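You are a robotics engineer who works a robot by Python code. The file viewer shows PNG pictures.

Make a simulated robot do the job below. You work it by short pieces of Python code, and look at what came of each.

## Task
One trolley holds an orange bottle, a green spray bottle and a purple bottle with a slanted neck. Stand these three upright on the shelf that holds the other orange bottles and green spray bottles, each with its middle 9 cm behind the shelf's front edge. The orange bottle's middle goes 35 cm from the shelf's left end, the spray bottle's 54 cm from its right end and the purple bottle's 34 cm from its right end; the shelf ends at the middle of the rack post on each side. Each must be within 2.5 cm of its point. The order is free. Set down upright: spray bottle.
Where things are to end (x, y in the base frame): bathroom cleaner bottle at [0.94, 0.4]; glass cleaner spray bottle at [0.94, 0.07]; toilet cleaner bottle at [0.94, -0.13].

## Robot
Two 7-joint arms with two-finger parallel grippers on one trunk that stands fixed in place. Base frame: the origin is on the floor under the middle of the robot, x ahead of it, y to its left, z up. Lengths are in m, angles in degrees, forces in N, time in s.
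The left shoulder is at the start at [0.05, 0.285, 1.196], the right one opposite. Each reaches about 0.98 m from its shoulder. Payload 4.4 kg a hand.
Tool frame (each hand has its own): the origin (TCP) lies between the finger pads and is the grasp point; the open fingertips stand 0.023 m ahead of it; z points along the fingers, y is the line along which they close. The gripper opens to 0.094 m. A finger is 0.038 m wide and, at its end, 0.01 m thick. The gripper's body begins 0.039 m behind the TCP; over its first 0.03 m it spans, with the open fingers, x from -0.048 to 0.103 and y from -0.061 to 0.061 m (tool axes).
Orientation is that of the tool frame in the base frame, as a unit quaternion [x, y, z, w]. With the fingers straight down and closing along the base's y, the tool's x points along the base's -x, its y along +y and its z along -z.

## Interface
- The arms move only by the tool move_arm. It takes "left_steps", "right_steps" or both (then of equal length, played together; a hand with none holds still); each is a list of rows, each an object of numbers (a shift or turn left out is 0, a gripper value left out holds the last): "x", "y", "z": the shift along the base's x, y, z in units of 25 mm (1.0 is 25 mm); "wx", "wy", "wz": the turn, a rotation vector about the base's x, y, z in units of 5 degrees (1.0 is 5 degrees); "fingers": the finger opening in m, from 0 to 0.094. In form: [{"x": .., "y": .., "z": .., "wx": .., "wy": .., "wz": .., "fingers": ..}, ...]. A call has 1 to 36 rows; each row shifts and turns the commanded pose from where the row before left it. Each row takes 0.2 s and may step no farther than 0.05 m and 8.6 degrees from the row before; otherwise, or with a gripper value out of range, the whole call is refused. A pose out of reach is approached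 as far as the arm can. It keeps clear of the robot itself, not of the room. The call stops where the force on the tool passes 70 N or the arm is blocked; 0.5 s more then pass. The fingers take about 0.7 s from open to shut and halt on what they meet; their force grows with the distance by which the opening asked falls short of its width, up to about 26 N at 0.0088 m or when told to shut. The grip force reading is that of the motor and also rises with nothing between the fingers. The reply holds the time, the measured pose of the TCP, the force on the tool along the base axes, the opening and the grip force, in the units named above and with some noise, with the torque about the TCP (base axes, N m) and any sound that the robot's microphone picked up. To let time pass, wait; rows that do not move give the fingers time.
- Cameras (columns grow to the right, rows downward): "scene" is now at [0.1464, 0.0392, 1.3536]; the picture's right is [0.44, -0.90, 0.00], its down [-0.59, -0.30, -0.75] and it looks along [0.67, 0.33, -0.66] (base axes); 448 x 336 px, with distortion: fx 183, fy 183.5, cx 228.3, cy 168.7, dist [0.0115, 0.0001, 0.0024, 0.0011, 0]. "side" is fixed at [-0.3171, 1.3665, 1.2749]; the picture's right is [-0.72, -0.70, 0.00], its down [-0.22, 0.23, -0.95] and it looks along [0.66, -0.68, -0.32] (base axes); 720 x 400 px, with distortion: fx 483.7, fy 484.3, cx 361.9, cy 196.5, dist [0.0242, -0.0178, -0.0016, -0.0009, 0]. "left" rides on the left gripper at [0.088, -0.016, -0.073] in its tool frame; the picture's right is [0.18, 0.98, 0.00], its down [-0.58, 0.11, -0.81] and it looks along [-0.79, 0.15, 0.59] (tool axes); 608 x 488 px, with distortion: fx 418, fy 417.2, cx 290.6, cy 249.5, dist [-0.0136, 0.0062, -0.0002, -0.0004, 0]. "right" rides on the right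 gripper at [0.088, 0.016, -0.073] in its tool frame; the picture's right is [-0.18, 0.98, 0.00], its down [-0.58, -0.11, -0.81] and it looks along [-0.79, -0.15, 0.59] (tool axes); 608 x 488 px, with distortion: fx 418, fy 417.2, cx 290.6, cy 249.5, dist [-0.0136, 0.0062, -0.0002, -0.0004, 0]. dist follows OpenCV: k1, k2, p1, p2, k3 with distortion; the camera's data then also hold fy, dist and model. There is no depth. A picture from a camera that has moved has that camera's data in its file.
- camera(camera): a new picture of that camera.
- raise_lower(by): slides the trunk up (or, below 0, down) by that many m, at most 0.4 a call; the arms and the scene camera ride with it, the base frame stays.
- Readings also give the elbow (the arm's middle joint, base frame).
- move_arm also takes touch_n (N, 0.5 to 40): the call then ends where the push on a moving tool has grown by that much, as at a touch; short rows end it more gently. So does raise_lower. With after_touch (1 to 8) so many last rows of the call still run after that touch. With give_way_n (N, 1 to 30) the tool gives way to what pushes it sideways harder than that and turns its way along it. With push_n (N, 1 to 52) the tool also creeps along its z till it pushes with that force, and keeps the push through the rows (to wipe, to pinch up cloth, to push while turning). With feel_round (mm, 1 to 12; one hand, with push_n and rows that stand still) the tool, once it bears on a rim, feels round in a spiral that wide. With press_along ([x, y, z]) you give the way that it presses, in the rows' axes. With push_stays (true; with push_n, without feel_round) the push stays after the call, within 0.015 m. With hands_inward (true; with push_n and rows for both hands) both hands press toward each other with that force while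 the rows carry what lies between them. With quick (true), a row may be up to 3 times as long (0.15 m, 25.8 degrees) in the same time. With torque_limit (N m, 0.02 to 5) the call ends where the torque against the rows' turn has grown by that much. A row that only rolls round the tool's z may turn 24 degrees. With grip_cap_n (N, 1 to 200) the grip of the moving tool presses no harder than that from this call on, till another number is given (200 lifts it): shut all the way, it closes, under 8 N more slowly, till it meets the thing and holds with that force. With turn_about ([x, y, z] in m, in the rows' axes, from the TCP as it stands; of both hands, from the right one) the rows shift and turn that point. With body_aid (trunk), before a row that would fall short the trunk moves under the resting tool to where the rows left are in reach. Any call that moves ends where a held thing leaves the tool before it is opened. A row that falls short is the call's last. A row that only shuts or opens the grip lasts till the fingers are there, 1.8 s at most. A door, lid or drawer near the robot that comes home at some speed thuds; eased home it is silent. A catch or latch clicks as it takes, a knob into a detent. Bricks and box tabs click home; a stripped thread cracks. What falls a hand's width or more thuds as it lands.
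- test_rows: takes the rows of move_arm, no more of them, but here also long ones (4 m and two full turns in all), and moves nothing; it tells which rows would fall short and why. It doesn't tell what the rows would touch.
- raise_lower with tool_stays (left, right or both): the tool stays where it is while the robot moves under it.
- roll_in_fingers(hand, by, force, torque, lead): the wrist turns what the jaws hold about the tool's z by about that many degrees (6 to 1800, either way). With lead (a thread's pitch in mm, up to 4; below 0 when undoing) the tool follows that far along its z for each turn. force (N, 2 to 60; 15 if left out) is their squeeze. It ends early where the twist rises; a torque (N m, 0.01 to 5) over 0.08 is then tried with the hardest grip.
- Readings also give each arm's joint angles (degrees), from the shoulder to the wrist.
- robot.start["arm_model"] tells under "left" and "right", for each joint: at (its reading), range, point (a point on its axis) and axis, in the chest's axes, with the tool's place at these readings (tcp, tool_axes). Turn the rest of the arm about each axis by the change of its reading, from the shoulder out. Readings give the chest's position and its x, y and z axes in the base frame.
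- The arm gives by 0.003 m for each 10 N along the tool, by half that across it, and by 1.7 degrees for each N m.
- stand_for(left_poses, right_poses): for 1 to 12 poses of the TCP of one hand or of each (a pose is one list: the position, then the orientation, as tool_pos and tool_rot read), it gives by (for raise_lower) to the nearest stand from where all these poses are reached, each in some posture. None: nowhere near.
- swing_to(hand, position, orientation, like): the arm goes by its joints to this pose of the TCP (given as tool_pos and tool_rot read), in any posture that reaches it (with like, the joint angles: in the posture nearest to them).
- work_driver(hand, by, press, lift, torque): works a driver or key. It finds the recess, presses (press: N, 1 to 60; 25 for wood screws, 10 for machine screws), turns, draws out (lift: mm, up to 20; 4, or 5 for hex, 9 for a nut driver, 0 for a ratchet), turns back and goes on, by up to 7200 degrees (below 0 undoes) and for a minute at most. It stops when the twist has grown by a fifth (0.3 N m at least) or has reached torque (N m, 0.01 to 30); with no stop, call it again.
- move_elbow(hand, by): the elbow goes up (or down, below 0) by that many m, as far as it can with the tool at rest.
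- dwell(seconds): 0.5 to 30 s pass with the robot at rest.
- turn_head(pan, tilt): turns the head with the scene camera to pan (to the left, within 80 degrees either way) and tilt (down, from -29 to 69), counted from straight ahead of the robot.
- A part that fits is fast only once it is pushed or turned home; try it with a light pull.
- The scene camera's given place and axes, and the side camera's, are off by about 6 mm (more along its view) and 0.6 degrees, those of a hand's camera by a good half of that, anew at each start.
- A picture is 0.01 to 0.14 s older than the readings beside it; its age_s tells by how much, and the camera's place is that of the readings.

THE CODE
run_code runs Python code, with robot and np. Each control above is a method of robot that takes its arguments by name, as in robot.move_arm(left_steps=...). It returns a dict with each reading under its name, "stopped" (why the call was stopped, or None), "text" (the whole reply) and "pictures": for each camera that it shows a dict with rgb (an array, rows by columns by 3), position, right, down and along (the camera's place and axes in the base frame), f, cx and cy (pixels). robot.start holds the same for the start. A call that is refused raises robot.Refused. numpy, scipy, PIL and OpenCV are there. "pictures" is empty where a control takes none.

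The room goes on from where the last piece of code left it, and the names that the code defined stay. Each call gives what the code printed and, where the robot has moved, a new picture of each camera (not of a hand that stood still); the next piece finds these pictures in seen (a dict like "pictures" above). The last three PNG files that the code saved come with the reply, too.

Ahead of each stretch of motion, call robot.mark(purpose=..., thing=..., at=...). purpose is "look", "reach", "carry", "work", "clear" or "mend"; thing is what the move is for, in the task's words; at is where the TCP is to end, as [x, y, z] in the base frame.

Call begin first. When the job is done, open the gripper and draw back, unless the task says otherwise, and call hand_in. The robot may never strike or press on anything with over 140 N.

Request:
begin()

```text
The code runs in /workdir/runs/start0.
time: 0.0
left_tool_pos: [0.4148, 0.4508, 1.2339]
left_tool_rot: [-0.001, 1.0, 0.0, 0.0]
left_contact_force: [-0.5, -0.1, 0.1]
left_moment: [0.03, 0.02, -0.01]
left_grip_width: 0.0942
left_grasp_force: 0.0
left_joint angles: [-2.2, 114.5, 19.4, 119.5, 119.4, -91.5, 34.7]
left_elbow: [0.0784, 0.6667, 1.3748]
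right_tool_pos: [0.4321, 0.0201, 1.2569]
right_tool_rot: [0.0, 1.0, 0.0, 0.001]
right_contact_force: [-0.2, 0.1, -0.1]
right_moment: [0.02, 0.01, -0.03]
right_grip_width: 0.0939
right_grasp_force: 0.1
right_joint angles: [105.6, 13.7, -74.2, 103.9, -70.0, 104.5, -85.1]
right_elbow: [0.4468, -0.368, 1.3122]
trunk travel left (down, up): [-0.275, 0.288]
chest position: [-0.0006, 0.0008, 1.1955]
chest axes: [[1.0, 0.0, 0.0], [0.0, 1.0, 0.0], [0.0, 0.0, 1.0]]
head pan, tilt: [26.4, 41.6]
at 0 s; pictures: scene, right, left, side
```

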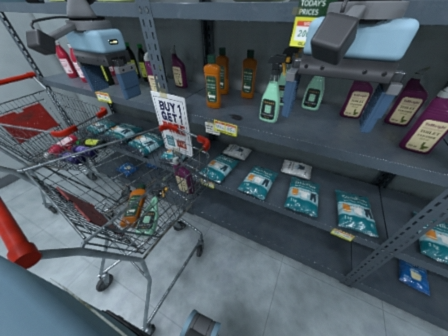

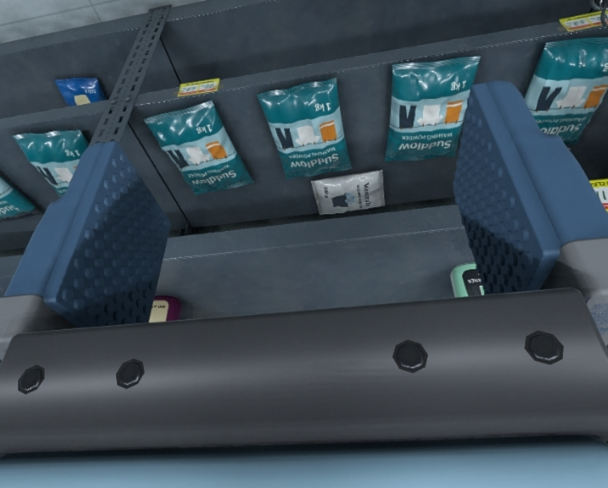

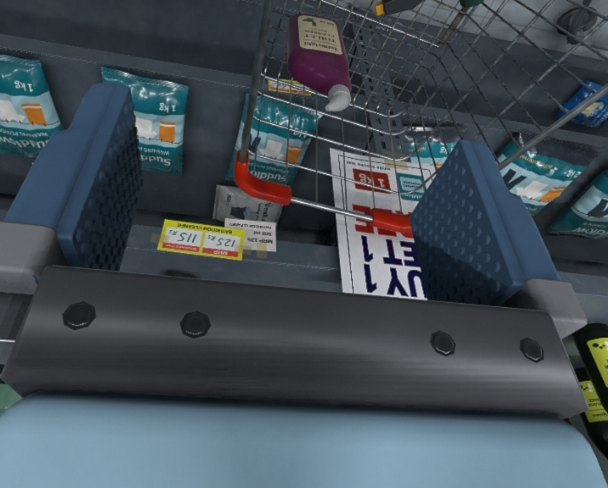

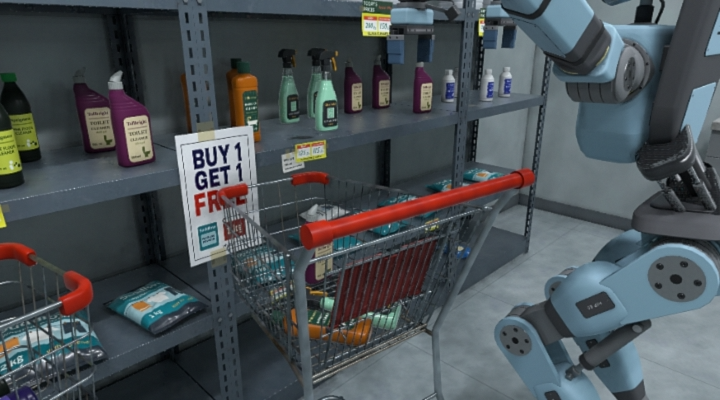

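```python
import cv2, json
from PIL import Image
S=robot.start
print(S.keys())
for k,p in S['pictures'].items():
    print(k,{a:(b if a!='rgb' else b.shape) for a,b in p.items()})
print(json.dumps(S['arm_model'],default=lambda o:np.asarray(o).tolist()))
def crop(p,box,s,name):
    im=p['rgb'] if isinstance(p,dict) else p
    x0,y0,x1,y1=box
    c=cv2.resize(im[y0:y1,x0:x1],None,fx=s,fy=s,interpolation=cv2.INTER_CUBIC)
    Image.fromarray(c).save(name)
crop(S['pictures']['scene'],(0,0,448,336),3,'a.png')
crop(S['pictures']['side'],(200,150,560,400),4,'b.png')
crop(S['pictures']['side'],(160,0,560,200),3.5,'c.png')
```

```text
dict_keys(['stopped', 'text', 'time', 'left_tool_pos', 'left_tool_rot', 'left_contact_force', 'left_moment', 'left_grip_width', 'left_grasp_force', 'left_joint angles', 'left_elbow', 'right_tool_pos', 'right_tool_rot', 'right_contact_force', 'right_moment', 'right_grip_width', 'right_grasp_force', 'right_joint angles', 'right_elbow', 'trunk travel left (down, up)', 'chest position', 'chest axes', 'head pan, tilt', 'pictures', 'arm_model'])
scene {'position': array([0.1464, 0.0392, 1.3536]), 'right': array([ 0.4447, -0.8957,  0.    ]), 'down': array([-0.5949, -0.2954, -0.7475]), 'along': array([ 0.6696,  0.3324, -0.6642]), 'f': 183.0, 'cx': 228.3, 'cy': 168.7, 'fy': 183.5, 'dist': array([0.0115, 0.0001, 0.0024, 0.0011, 0.    ]), 'model': 'radial', 'age_s': 0.02, 'rgb': (336, 448, 3)}
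right {'position': array([0.3435, 0.0374, 1.3283]), 'right': array([1.846e-01, 9.828e-01, 9.000e-04]), 'down': array([ 0.5809, -0.1098,  0.8066]), 'along': array([ 0.7928, -0.1484, -0.5911]), 'f': 418.0, 'cx': 290.6, 'cy': 249.5, 'fy': 417.2, 'dist': array([-0.0136,  0.0062, -0.0002, -0.0004,  0.    ]), 'model': 'radial', 'age_s': 0.024, 'rgb': (488, 608, 3)}
left {'position': array([0.3273, 0.4353, 1.306 ]), 'right': array([-0.1852,  0.9827, -0.0012]), 'down': array([0.5818, 0.1107, 0.8058]), 'along': array([ 0.7919,  0.1486, -0.5922]), 'f': 418.0, 'cx': 290.6, 'cy': 249.5, 'fy': 417.2, 'dist': array([-0.0136,  0.0062, -0.0002, -0.0004,  0.    ]), 'model': 'radial', 'age_s': 0.036, 'rgb': (488, 608, 3)}
side {'position': array([-0.3171,  1.3665,  1.2749]), 'right': array([-0.7153, -0.6988,  0.    ]), 'down': array([-0.2235,  0.2287, -0.9475]), 'along': array([ 0.6621, -0.6777, -0.3198]), 'f': 483.7, 'cx': 361.9, 'cy': 196.5, 'fy': 484.3, 'dist': array([ 0.0242, -0.0178, -0.0016, -0.0009,  0.    ]), 'model': 'radial', 'age_s': 0.079, 'rgb': (400, 720, 3)}
{"left": {"at": [-2.21, 114.54, 19.35, 119.5, 119.45, -91.5, 34.67], "range": [[-66.0, 170.0], [-23.0, 147.0], [-147.0, 147.0], [2.0, 144.0], [-164.0, 164.0], [-115.0, 115.0], [-172.0, 172.0]], "point": [[0.05, 0.2094, 0.0], [0.05, 0.285, 0.0], [0.052, 0.3996, 0.0523], [0.0758, 0.6643, 0.1796], [0.1908, 0.6061, 0.1928], [0.4146, 0.4517, 0.1999], [0.4146, 0.4517, 0.1449]], "axis": [[0.0, -1.0, 0.0], [0.9993, 0.0, -0.0386], [-0.016, -0.9097, -0.415], [0.2981, 0.3919, -0.8704], [-0.8228, 0.5678, -0.0261], [-0.568, -0.8231, -0.0002], [-0.0001, -0.0002, 1.0]], "slides": [false, false, false, false, false, false, false], "tcp": [0.4146, 0.4517, 0.0379], "tool_axes": [[-1.0, -0.0011, -0.0001], [-0.0011, 1.0, 0.0002], [0.0001,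 0.0002, -1.0]]}, "right": {"at": [105.56, 13.73, -74.25, 103.89, -70.04, 104.53, -85.14], "range": [[-66.0, 170.0], [-23.0, 147.0], [-147.0, 147.0], [2.0, 144.0], [-164.0, 164.0], [-115.0, 115.0], [-172.0, 172.0]], "point": [[0.05, -0.2094, 0.0], [0.05, -0.285, 0.0], [0.1679, -0.3149, 0.0328], [0.446, -0.366, 0.1159], [0.4544, -0.2426, 0.1547], [0.4322, 0.0197, 0.2229], [0.4322, 0.0197, 0.1679]], "axis": [[0.0, -1.0, 0.0], [0.2683, 0.0, -0.9633], [0.9358, -0.2373, 0.2607], [-0.3203, -0.2638, 0.9098], [-0.0818, 0.9646, 0.2508], [-0.9964, -0.0844, -0.0001], [0.0001, 0.0, -1.0]], "slides": [false, false, false, false, false, false, false], "tcp": [0.4322, 0.0197, 0.0609], "tool_axes": [[-1.0, 0.0002, -0.0001], [0.0002, 1.0, 0.0], [0.0001, 0.0, -1.0]]}}
at 0 s; pictures: a.png, b.png, c.png
```

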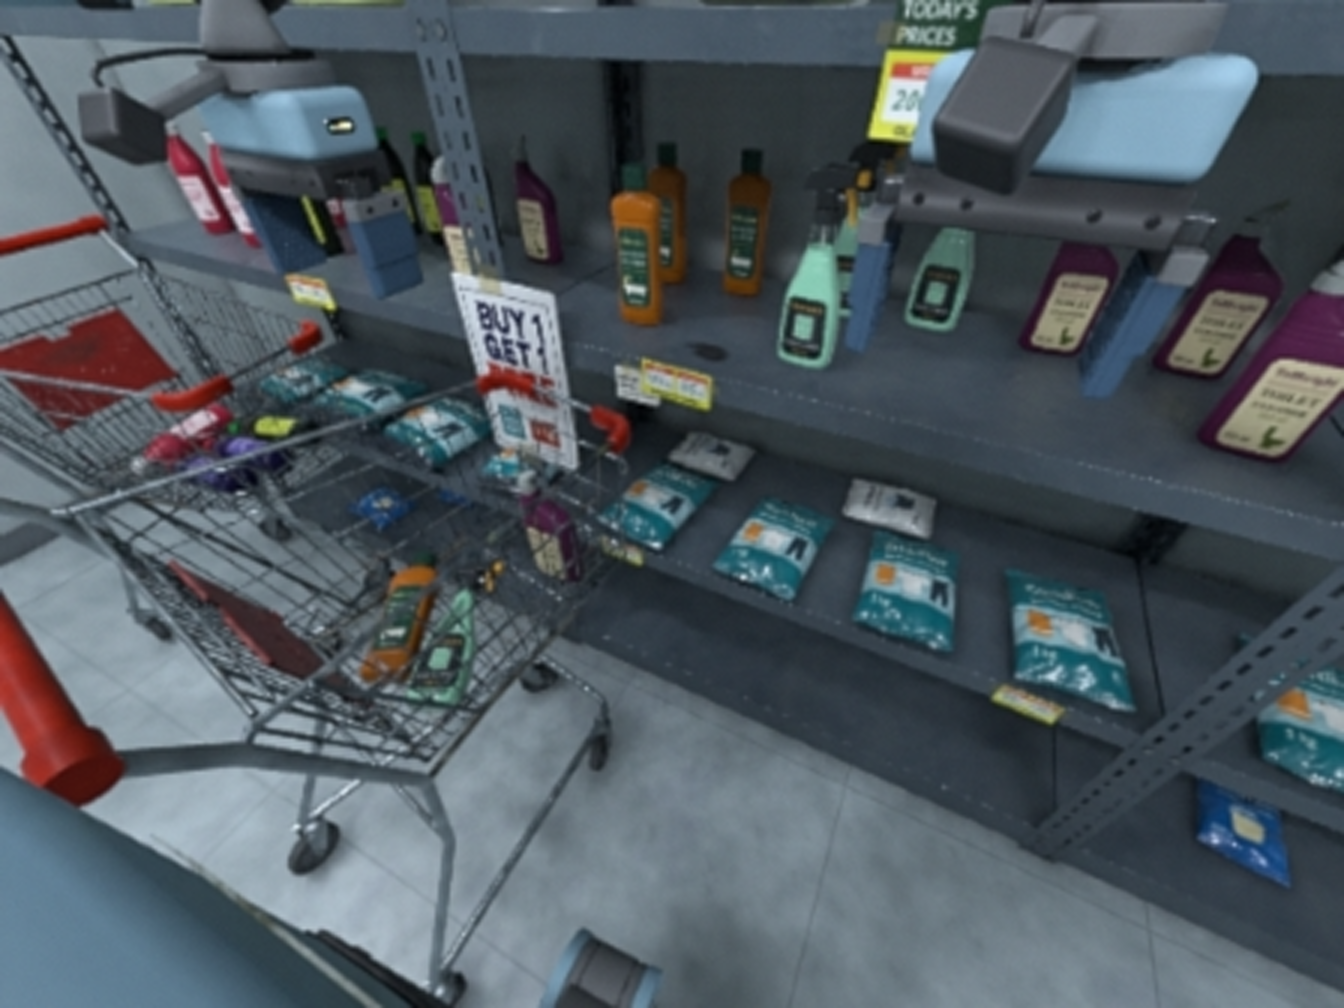

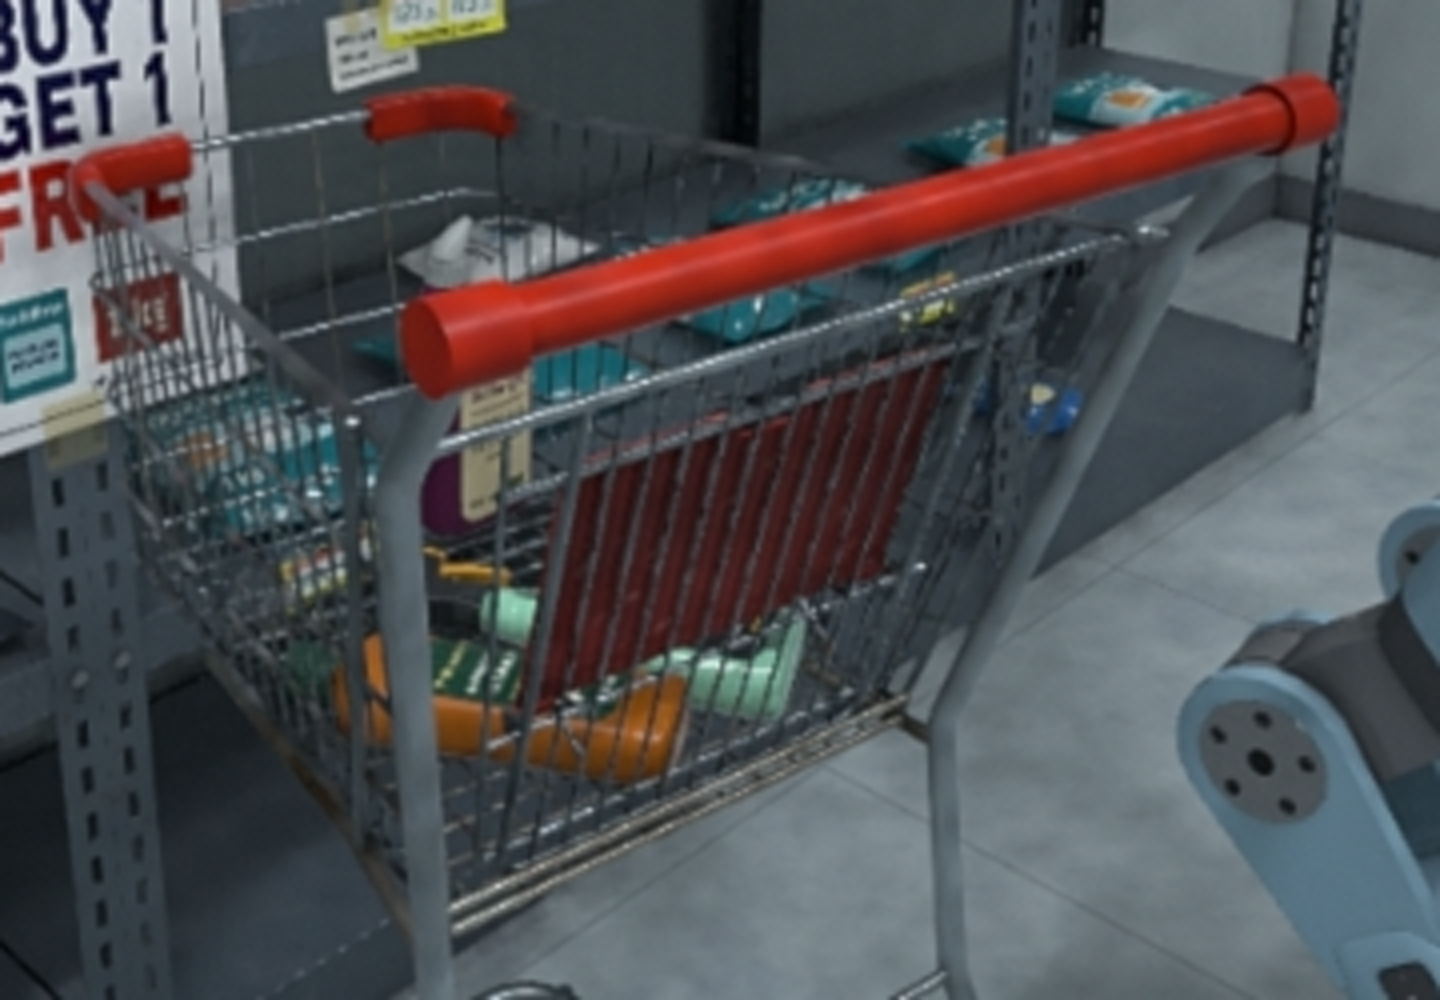

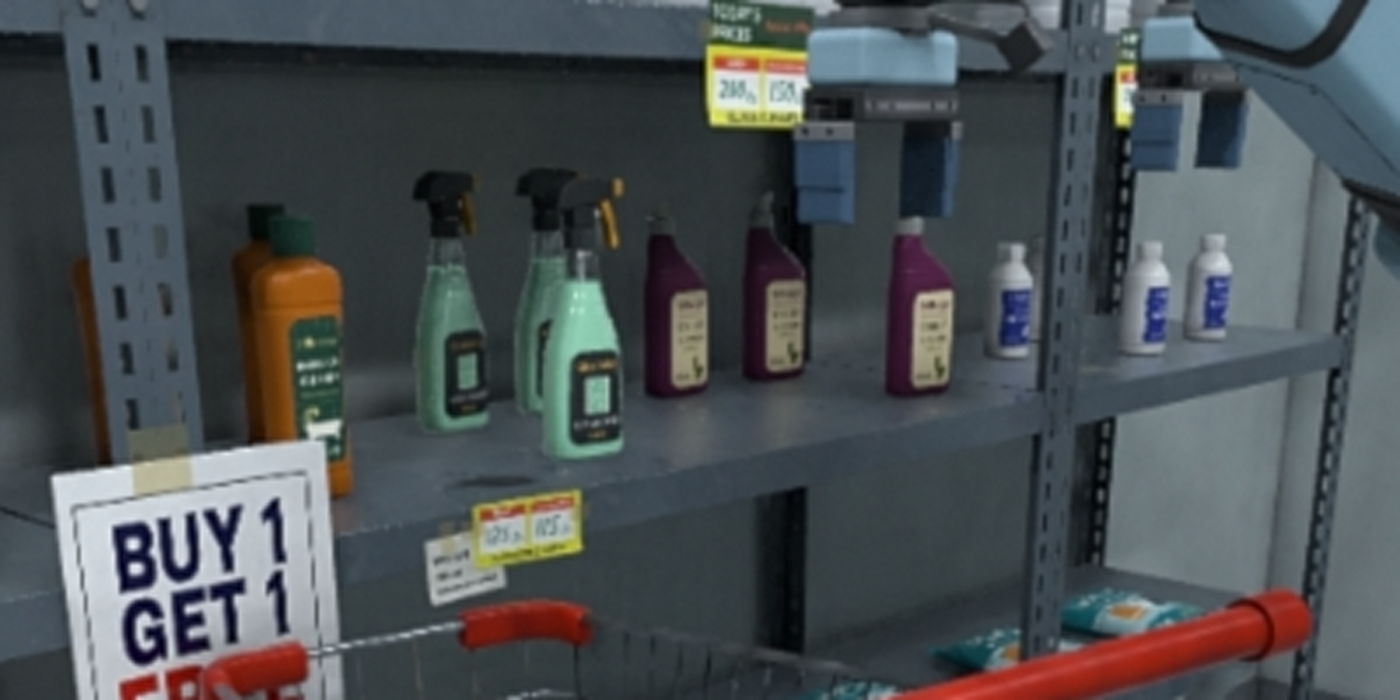

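```python
from scipy.spatial.transform import Rotation as R
np.set_printoptions(precision=4,suppress=True)
def Kd(p): return np.array([[p['f'],0,p['cx']],[0,p.get('fy',p['f']),p['cy']],[0,0,1.]]),np.asarray(p.get('dist',np.zeros(5)),float)
def Rc(p): return np.array([p['right'],p['down'],p['along']],float)
def ray(p,uv):
    K,d=Kd(p); n=cv2.undistortPoints(np.array([[uv]],float),K,d)[0,0]
    v=Rc(p).T@np.array([n[0],n[1],1.]); return np.asarray(p['position'],float),v/np.linalg.norm(v)
def proj(p,X):
    X=np.atleast_2d(np.asarray(X,float)); K,d=Kd(p)
    c=(X-p['position'])@Rc(p).T
    uv,_=cv2.projectPoints(c,np.zeros(3),np.zeros(3),K,d); return uv[:,0]
def onz(p,uv,z,ax=2):
    o,v=ray(p,uv); return o+v*(z-o[ax])/v[ax]
def tri(*obs):
    A=np.zeros((3,3));b=np.zeros(3);rs=[]
    for p,uv in obs:
        o,v=ray(p,uv);M=np.eye(3)-np.outer(v,v);A+=M;b+=M@o;rs.append((o,v))
    X=np.linalg.solve(A,b)
    return X,[round(float(np.linalg.norm(np.cross(X-o,v))),4) for o,v in rs]
def avg(cam,n=6):
    ps=[robot.camera(camera=cam)['pictures'][cam] for i in range(n)]
    p=dict(ps[-1]); p['rgb']=np.mean([q['rgb'].astype(float) for q in ps],0).round().astype(np.uint8); return p
def zoom(p,box,s,name,gam=1.0,step=20,pts=None,lines=None):
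    im=p['rgb'];x0,y0,x1,y1=box
    im=(255*(im/255.)**gam).astype(np.uint8)
    c=cv2.resize(im[y0:y1,x0:x1],None,fx=s,fy=s,interpolation=cv2.INTER_CUBIC).copy()
    f=lambda u,v:(int(round((u-x0+.5)*s-.5)),int(round((v-y0+.5)*s-.5)))
    if step:
        for x in range((x0//step+1)*step,x1,step):
            cv2.line(c,(f(x,0)[0],0),(f(x,0)[0],8),(255,255,0),1);cv2.putText(c,str(x),(f(x,0)[0]-12,20),0,0.4,(255,255,0),1)
        for y in range((y0//step+1)*step,y1,step):
            cv2.line(c,(0,f(0,y)[1]),(8,f(0,y)[1]),(255,255,0),1);cv2.putText(c,str(y),(10,f(0,y)[1]+4),0,0.4,(255,255,0),1)
    if pts is not None:
        for i,q in enumerate(proj(p,pts)):
            cv2.circle(c,f(*q),3,(255,0,255),-1);cv2.putText(c,str(i),(f(*q)[0]+4,f(*q)[1]-4),0,0.45,(255,255,255),1)
    if lines is not None:
        for L in lines:
            L=np.asarray(L,float)
            P=np.concatenate([np.linspace(L[i],L[i+1],12) for i in range(len(L)-1)])
            ok=((P-p['position'])@p['along'])>0.02
            q=proj(p,P)
            for i in range(len(q)-1):
                if ok[i] and ok[i+1] and np.abs(q[i:i+2]).max()<3000: cv2.line(c,f(*q[i]),f(*q[i+1]),(0,255,255),1)
    Image.fromarray(c).save(name)
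sc0=avg('scene',8);sd0=avg('side',8);lf0=avg('left',4);rt0=avg('right',4)
zoom(sc0,(90,110,230,270),7,'a.png',0.7,10)
zoom(sd0,(210,160,450,390),5,'b.png',0.7,10)
zoom(lf0,(200,0,520,260),4,'c.png',0.7,20)
```

```text
at 0 s; pictures: a.png, b.png, c.png
```

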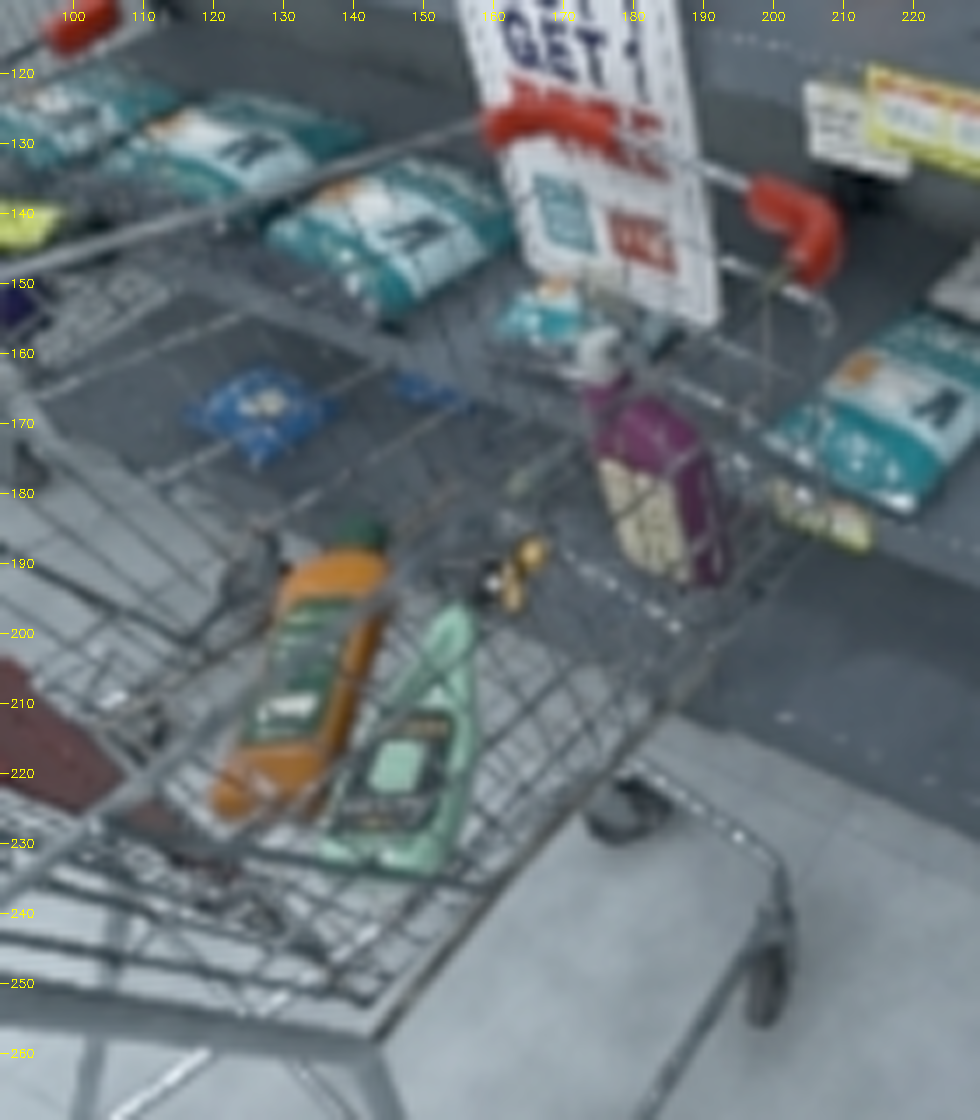

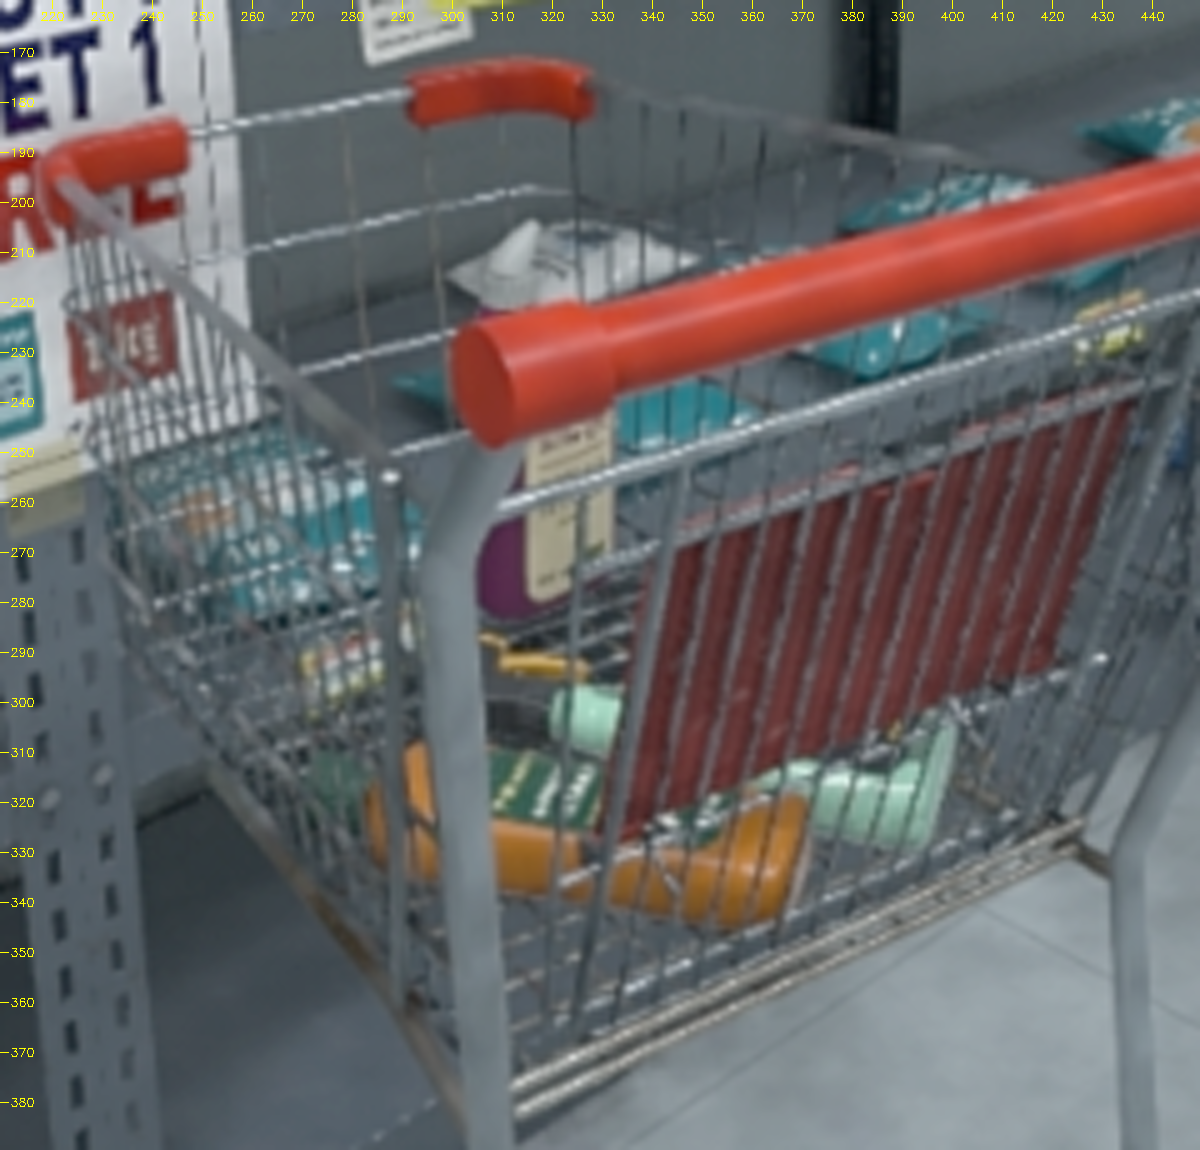

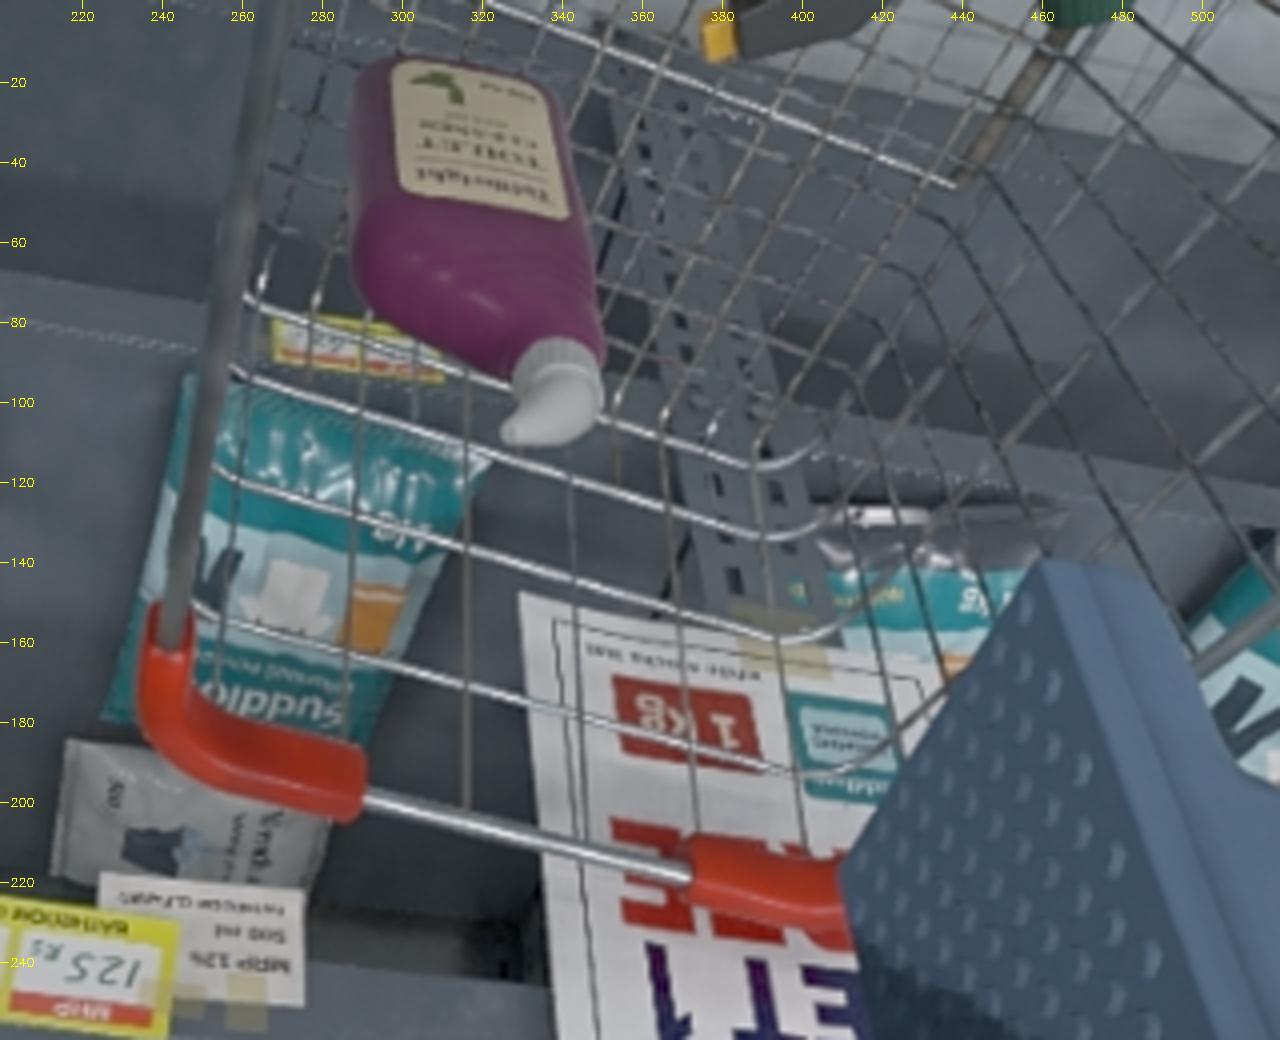

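```python
print('purple tip',tri((lf0,(327,108)),(sd0,(316,204.5)),(sc0,(176,157))))
print('RF bumper inner',tri((lf0,(290.5,199)),(sd0,(292,179)),(sc0,(197,137))))
print('LF bumper inner',tri((lf0,(372,218)),(sd0,(247,187)),(sc0,(177,130))))
print('RF bumper side',tri((lf0,(242,158)),(sd0,(327,178)),(sc0,(204.5,149))))
print('LF bumper side',tri((sd0,(222,196)),(sc0,(159,128))))
print('spray nozzle',tri((lf0,(379,10)),(sd0,(308,287.5)),(sc0,(165.5,188))))
print('orange cap',tri((lf0,(470,3)),(sd0,(275,315)),(sc0,(141,185.5))))
print('orange bottom',tri((sd0,(365,331)),(sc0,(127,225))))
print('spray bottom',tri((sd0,(397,314)),(sc0,(143,233))))
print('handle R end',tri((sd0,(529,176.5)),(sc0,(26,257))))
print('basket RB bottom',tri((sd0,(425,326)),(sc0,(143,258))))
zoom(sc0,(150,0,448,200),4.5,'a.png',0.7,10)
zoom(sd0,(160,0,560,200),3.5,'b.png',0.7,10)
zoom(sc0,(0,100,240,336),5,'c.png',0.7,10)
```

```text
purple tip (array([0.6469, 0.5531, 0.827 ]), [0.0088, 0.0054, 0.0067])
RF bumper inner (array([0.787 , 0.5272, 0.8653]), [0.0058, 0.0034, 0.0048])
LF bumper inner (array([0.807 , 0.6665, 0.8637]), [0.0069, 0.0068, 0.0082])
RF bumper side (array([0.7227, 0.4451, 0.8622]), [0.004, 0.0053, 0.0052])
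LF bumper side (array([0.7725, 0.7663, 0.8686]), [0.0061, 0.0061])
spray nozzle (array([0.5972, 0.6333, 0.6221]), [0.0078, 0.0043, 0.0058])
orange cap (array([0.5595, 0.7708, 0.6155]), [0.0092, 0.0035, 0.0086])
orange bottom (array([0.356 , 0.6596, 0.6079]), [0.0064, 0.0064])
spray bottom (array([0.3518, 0.5565, 0.6132]), [0.0003, 0.0003])
handle R end (array([0.109 , 0.4463, 0.9972]), [0.0048, 0.0048])
basket RB bottom (array([0.2906, 0.5044, 0.576 ]), [0.0111, 0.0111])
at 0 s; pictures: a.png, b.png, c.png
```

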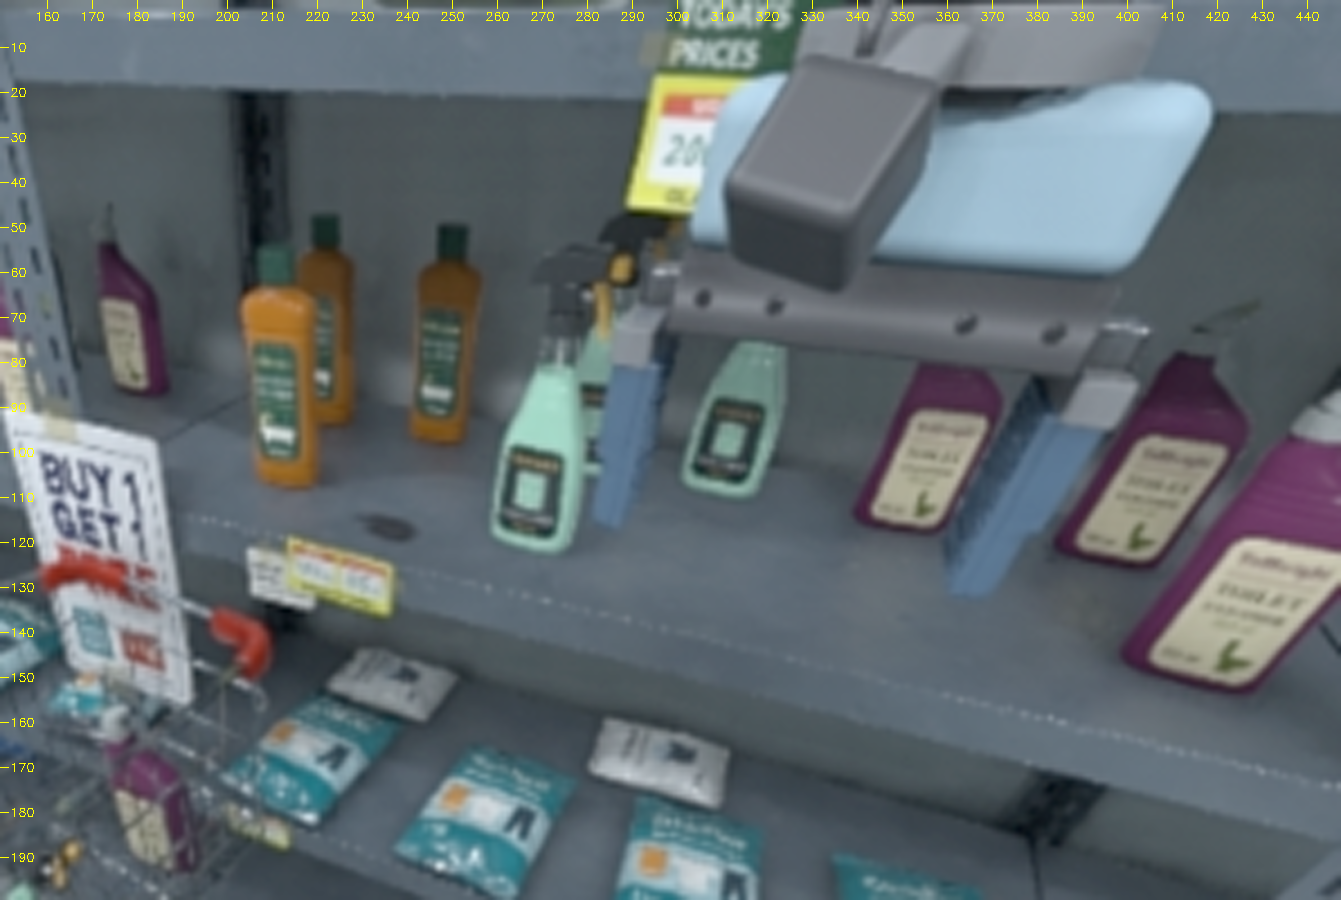

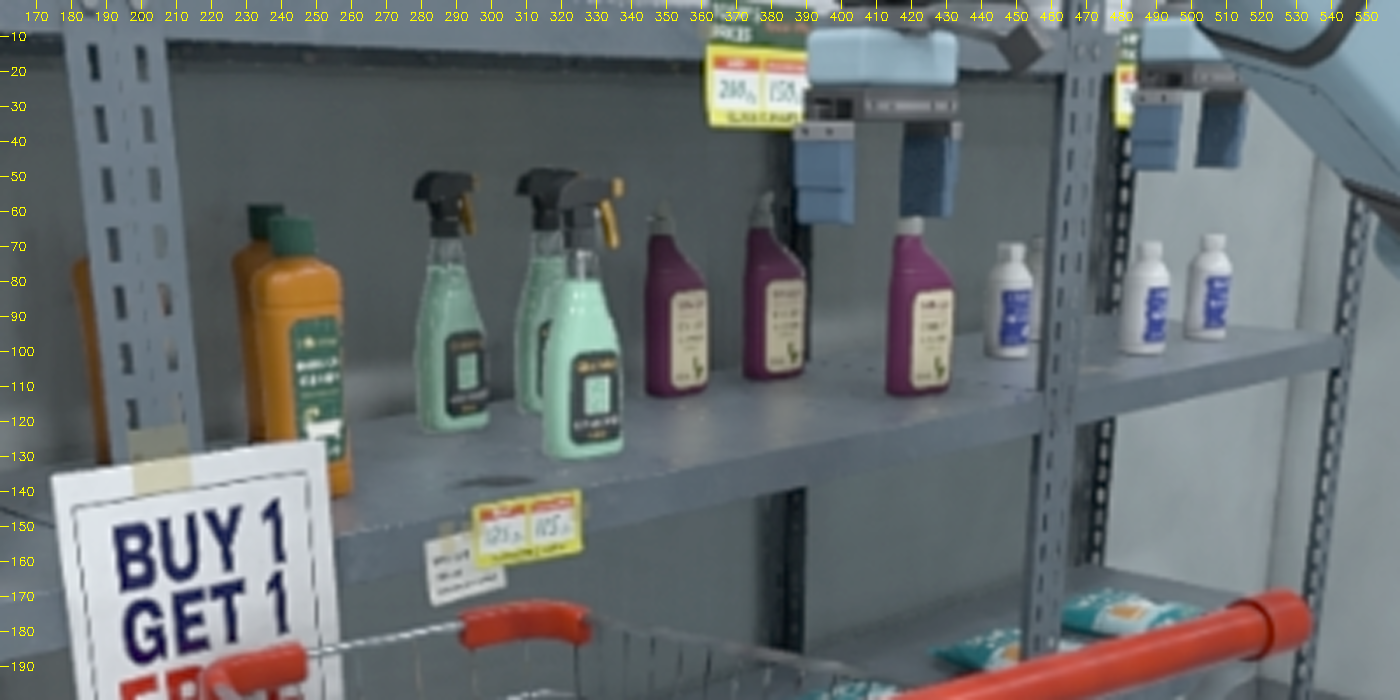

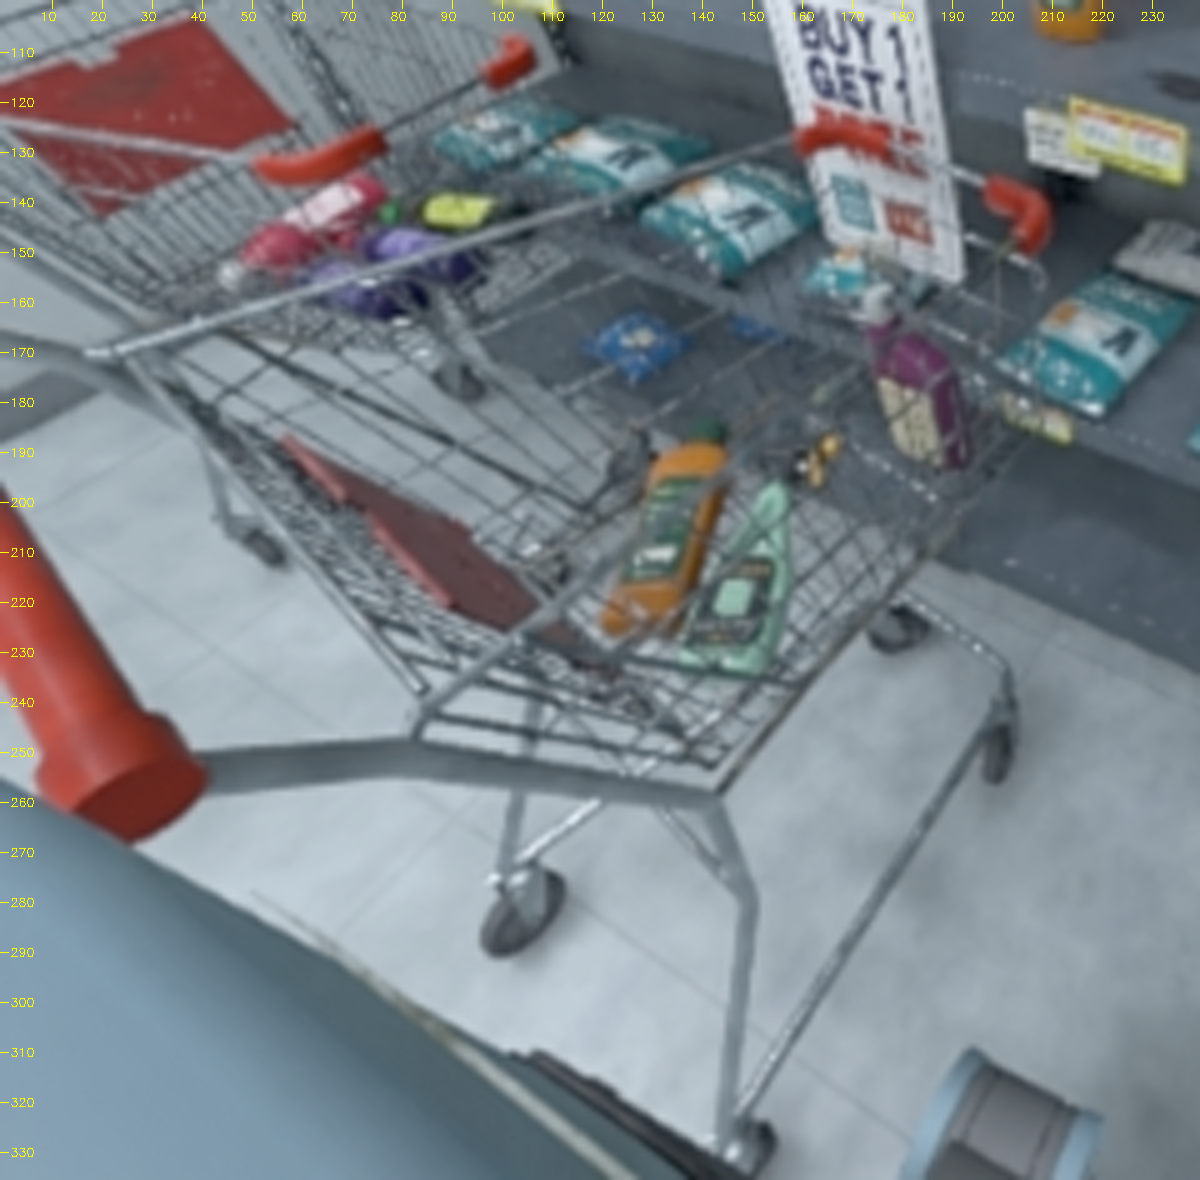

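```python
for n,a,b in [('tag TL',(213.5,119),(295,144.5)),('tag TR',(237,125),(325.5,140)),('tag BR',(236.5,136.5),(326,157)),('stain',(236,116.5),(301,137)),
 ('orange front cap top',(210.5,55),(243,62.5)),('orange back2 top',(250,50.5),(235.5,58.5)),('spray front nozzle',(288,59),(336.5,53)),('spray front bottom',(266,122),(331,129.5)),
 ('orange front bottom',(213,107.5),(254,141)),('purple1 bottom',(349,117.5),(356,112.5)),('purple2 bottom',(397,125),(384,108)),('purple3 bottom',(415,151),(425,112)),
 ('poster TR',(184.5,97),(252.5,125.5)),('poster BR',(192.5,155.5),(262,242)),('hang tag BL',(289,46),(362.5,35.5)),('hang tag yellow TL',(294.5,16.5),(361,13)),
 ('LB rim corner',(17,170),(287.5,252)),('RB rim corner',(83,244),(497,204))]:
    print(n,tri((sc0,a),(sd0,b)))
for u in [(200,116),(260,128),(320,141),(440,172)]: print('front edge',onz(sc0,u,0.85,0))
for u in [(180,18.5),(260,21),(430,24.5)]: print('upper shelf lower edge',onz(sc0,u,0.85,0))
for u in [(260,152.5),(350,137),(450,115)]: print('front edge side',onz(sd0,u,0.85,0))
for u in [(210,12),(350,16),(450,20)]: print('upper side',onz(sd0,u,0.85,0))
print('posts',onz(sd0,(196,60),0.85,0),onz(sd0,(466,60),0.85,0),onz(sc0,(155,55),0.85,0),onz(sc0,(400,235),0.85,0))
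zoom(sd0,(400,100,600,300),5,'a.png',0.7,10)
zoom(lf0,(0,0,608,488),2,'b.png',0.7,20)
zoom(rt0,(0,0,608,488),2,'c.png',0.7,20)
```

```text
tag TL (array([0.8473, 0.4668, 0.949 ]), [0.0021, 0.0021])
tag TR (array([0.8476, 0.3427, 0.9453]), [0.0009, 0.0009])
tag BR (array([0.846 , 0.3425, 0.8873]), [0.0028, 0.0028])
stain (array([0.9227, 0.3822, 0.9482]), [0.0028, 0.0028])
orange front cap top (array([0.9795, 0.5441, 1.1876]), [0.0022, 0.0022])
orange back2 top (array([1.1949, 0.4352, 1.185 ]), [0.0049, 0.0049])
spray front nozzle (array([0.9531, 0.1898, 1.2059]), [0.0026, 0.0026])
spray front bottom (array([0.9383, 0.2335, 0.9484]), [0.0055, 0.0055])
orange front bottom (array([0.9626, 0.5361, 0.951 ]), [0.0042, 0.0042])
purple1 bottom (array([ 1.1637, -0.1152,  0.946 ]), [0.0039, 0.0039])
purple2 bottom (array([ 1.1764, -0.3097,  0.9446]), [0.003, 0.003])
purple3 bottom (array([ 0.9581, -0.3323,  0.9478]), [0.0025, 0.0025])
poster TR (array([0.8411, 0.6176, 1.0293]), [0.0002, 0.0002])
poster BR (array([0.8333, 0.6206, 0.6807]), [0.0019, 0.0019])
hang tag BL (array([0.8442, 0.1741, 1.2619]), [0.0034, 0.0034])
hang tag yellow TL (array([0.8502, 0.1754, 1.3311]), [0.0023, 0.0023])
LB rim corner (array([0.261 , 0.9336, 0.9263]), [0.0155, 0.0155])
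RB rim corner (array([0.1759, 0.4452, 0.9218]), [0.0062, 0.0062])
front edge [0.85   0.5461 0.9441]
front edge [0.85   0.2337 0.9546]
front edge [ 0.85   -0.011   0.9584]
front edge [ 0.85   -0.3766  0.9461]
upper shelf lower edge [0.85   0.588  1.3174]
upper shelf lower edge [0.85   0.2783 1.3168]
upper shelf lower edge [ 0.85   -0.1379  1.3166]
front edge side [0.85   0.5935 0.947 ]
front edge side [0.85   0.2299 0.939 ]
front edge side [ 0.85   -0.3615  0.9456]
upper side [0.85   0.7089 1.3212]
upper side [0.85   0.2253 1.3233]
upper side [ 0.85   -0.3223  1.3201]
posts [0.85   0.7598 1.2092] [ 0.85   -0.4555  1.165 ] [0.85  0.754 1.189] [ 0.85   -0.4454  0.6025]
at 0 s; pictures: a.png, b.png, c.png
```

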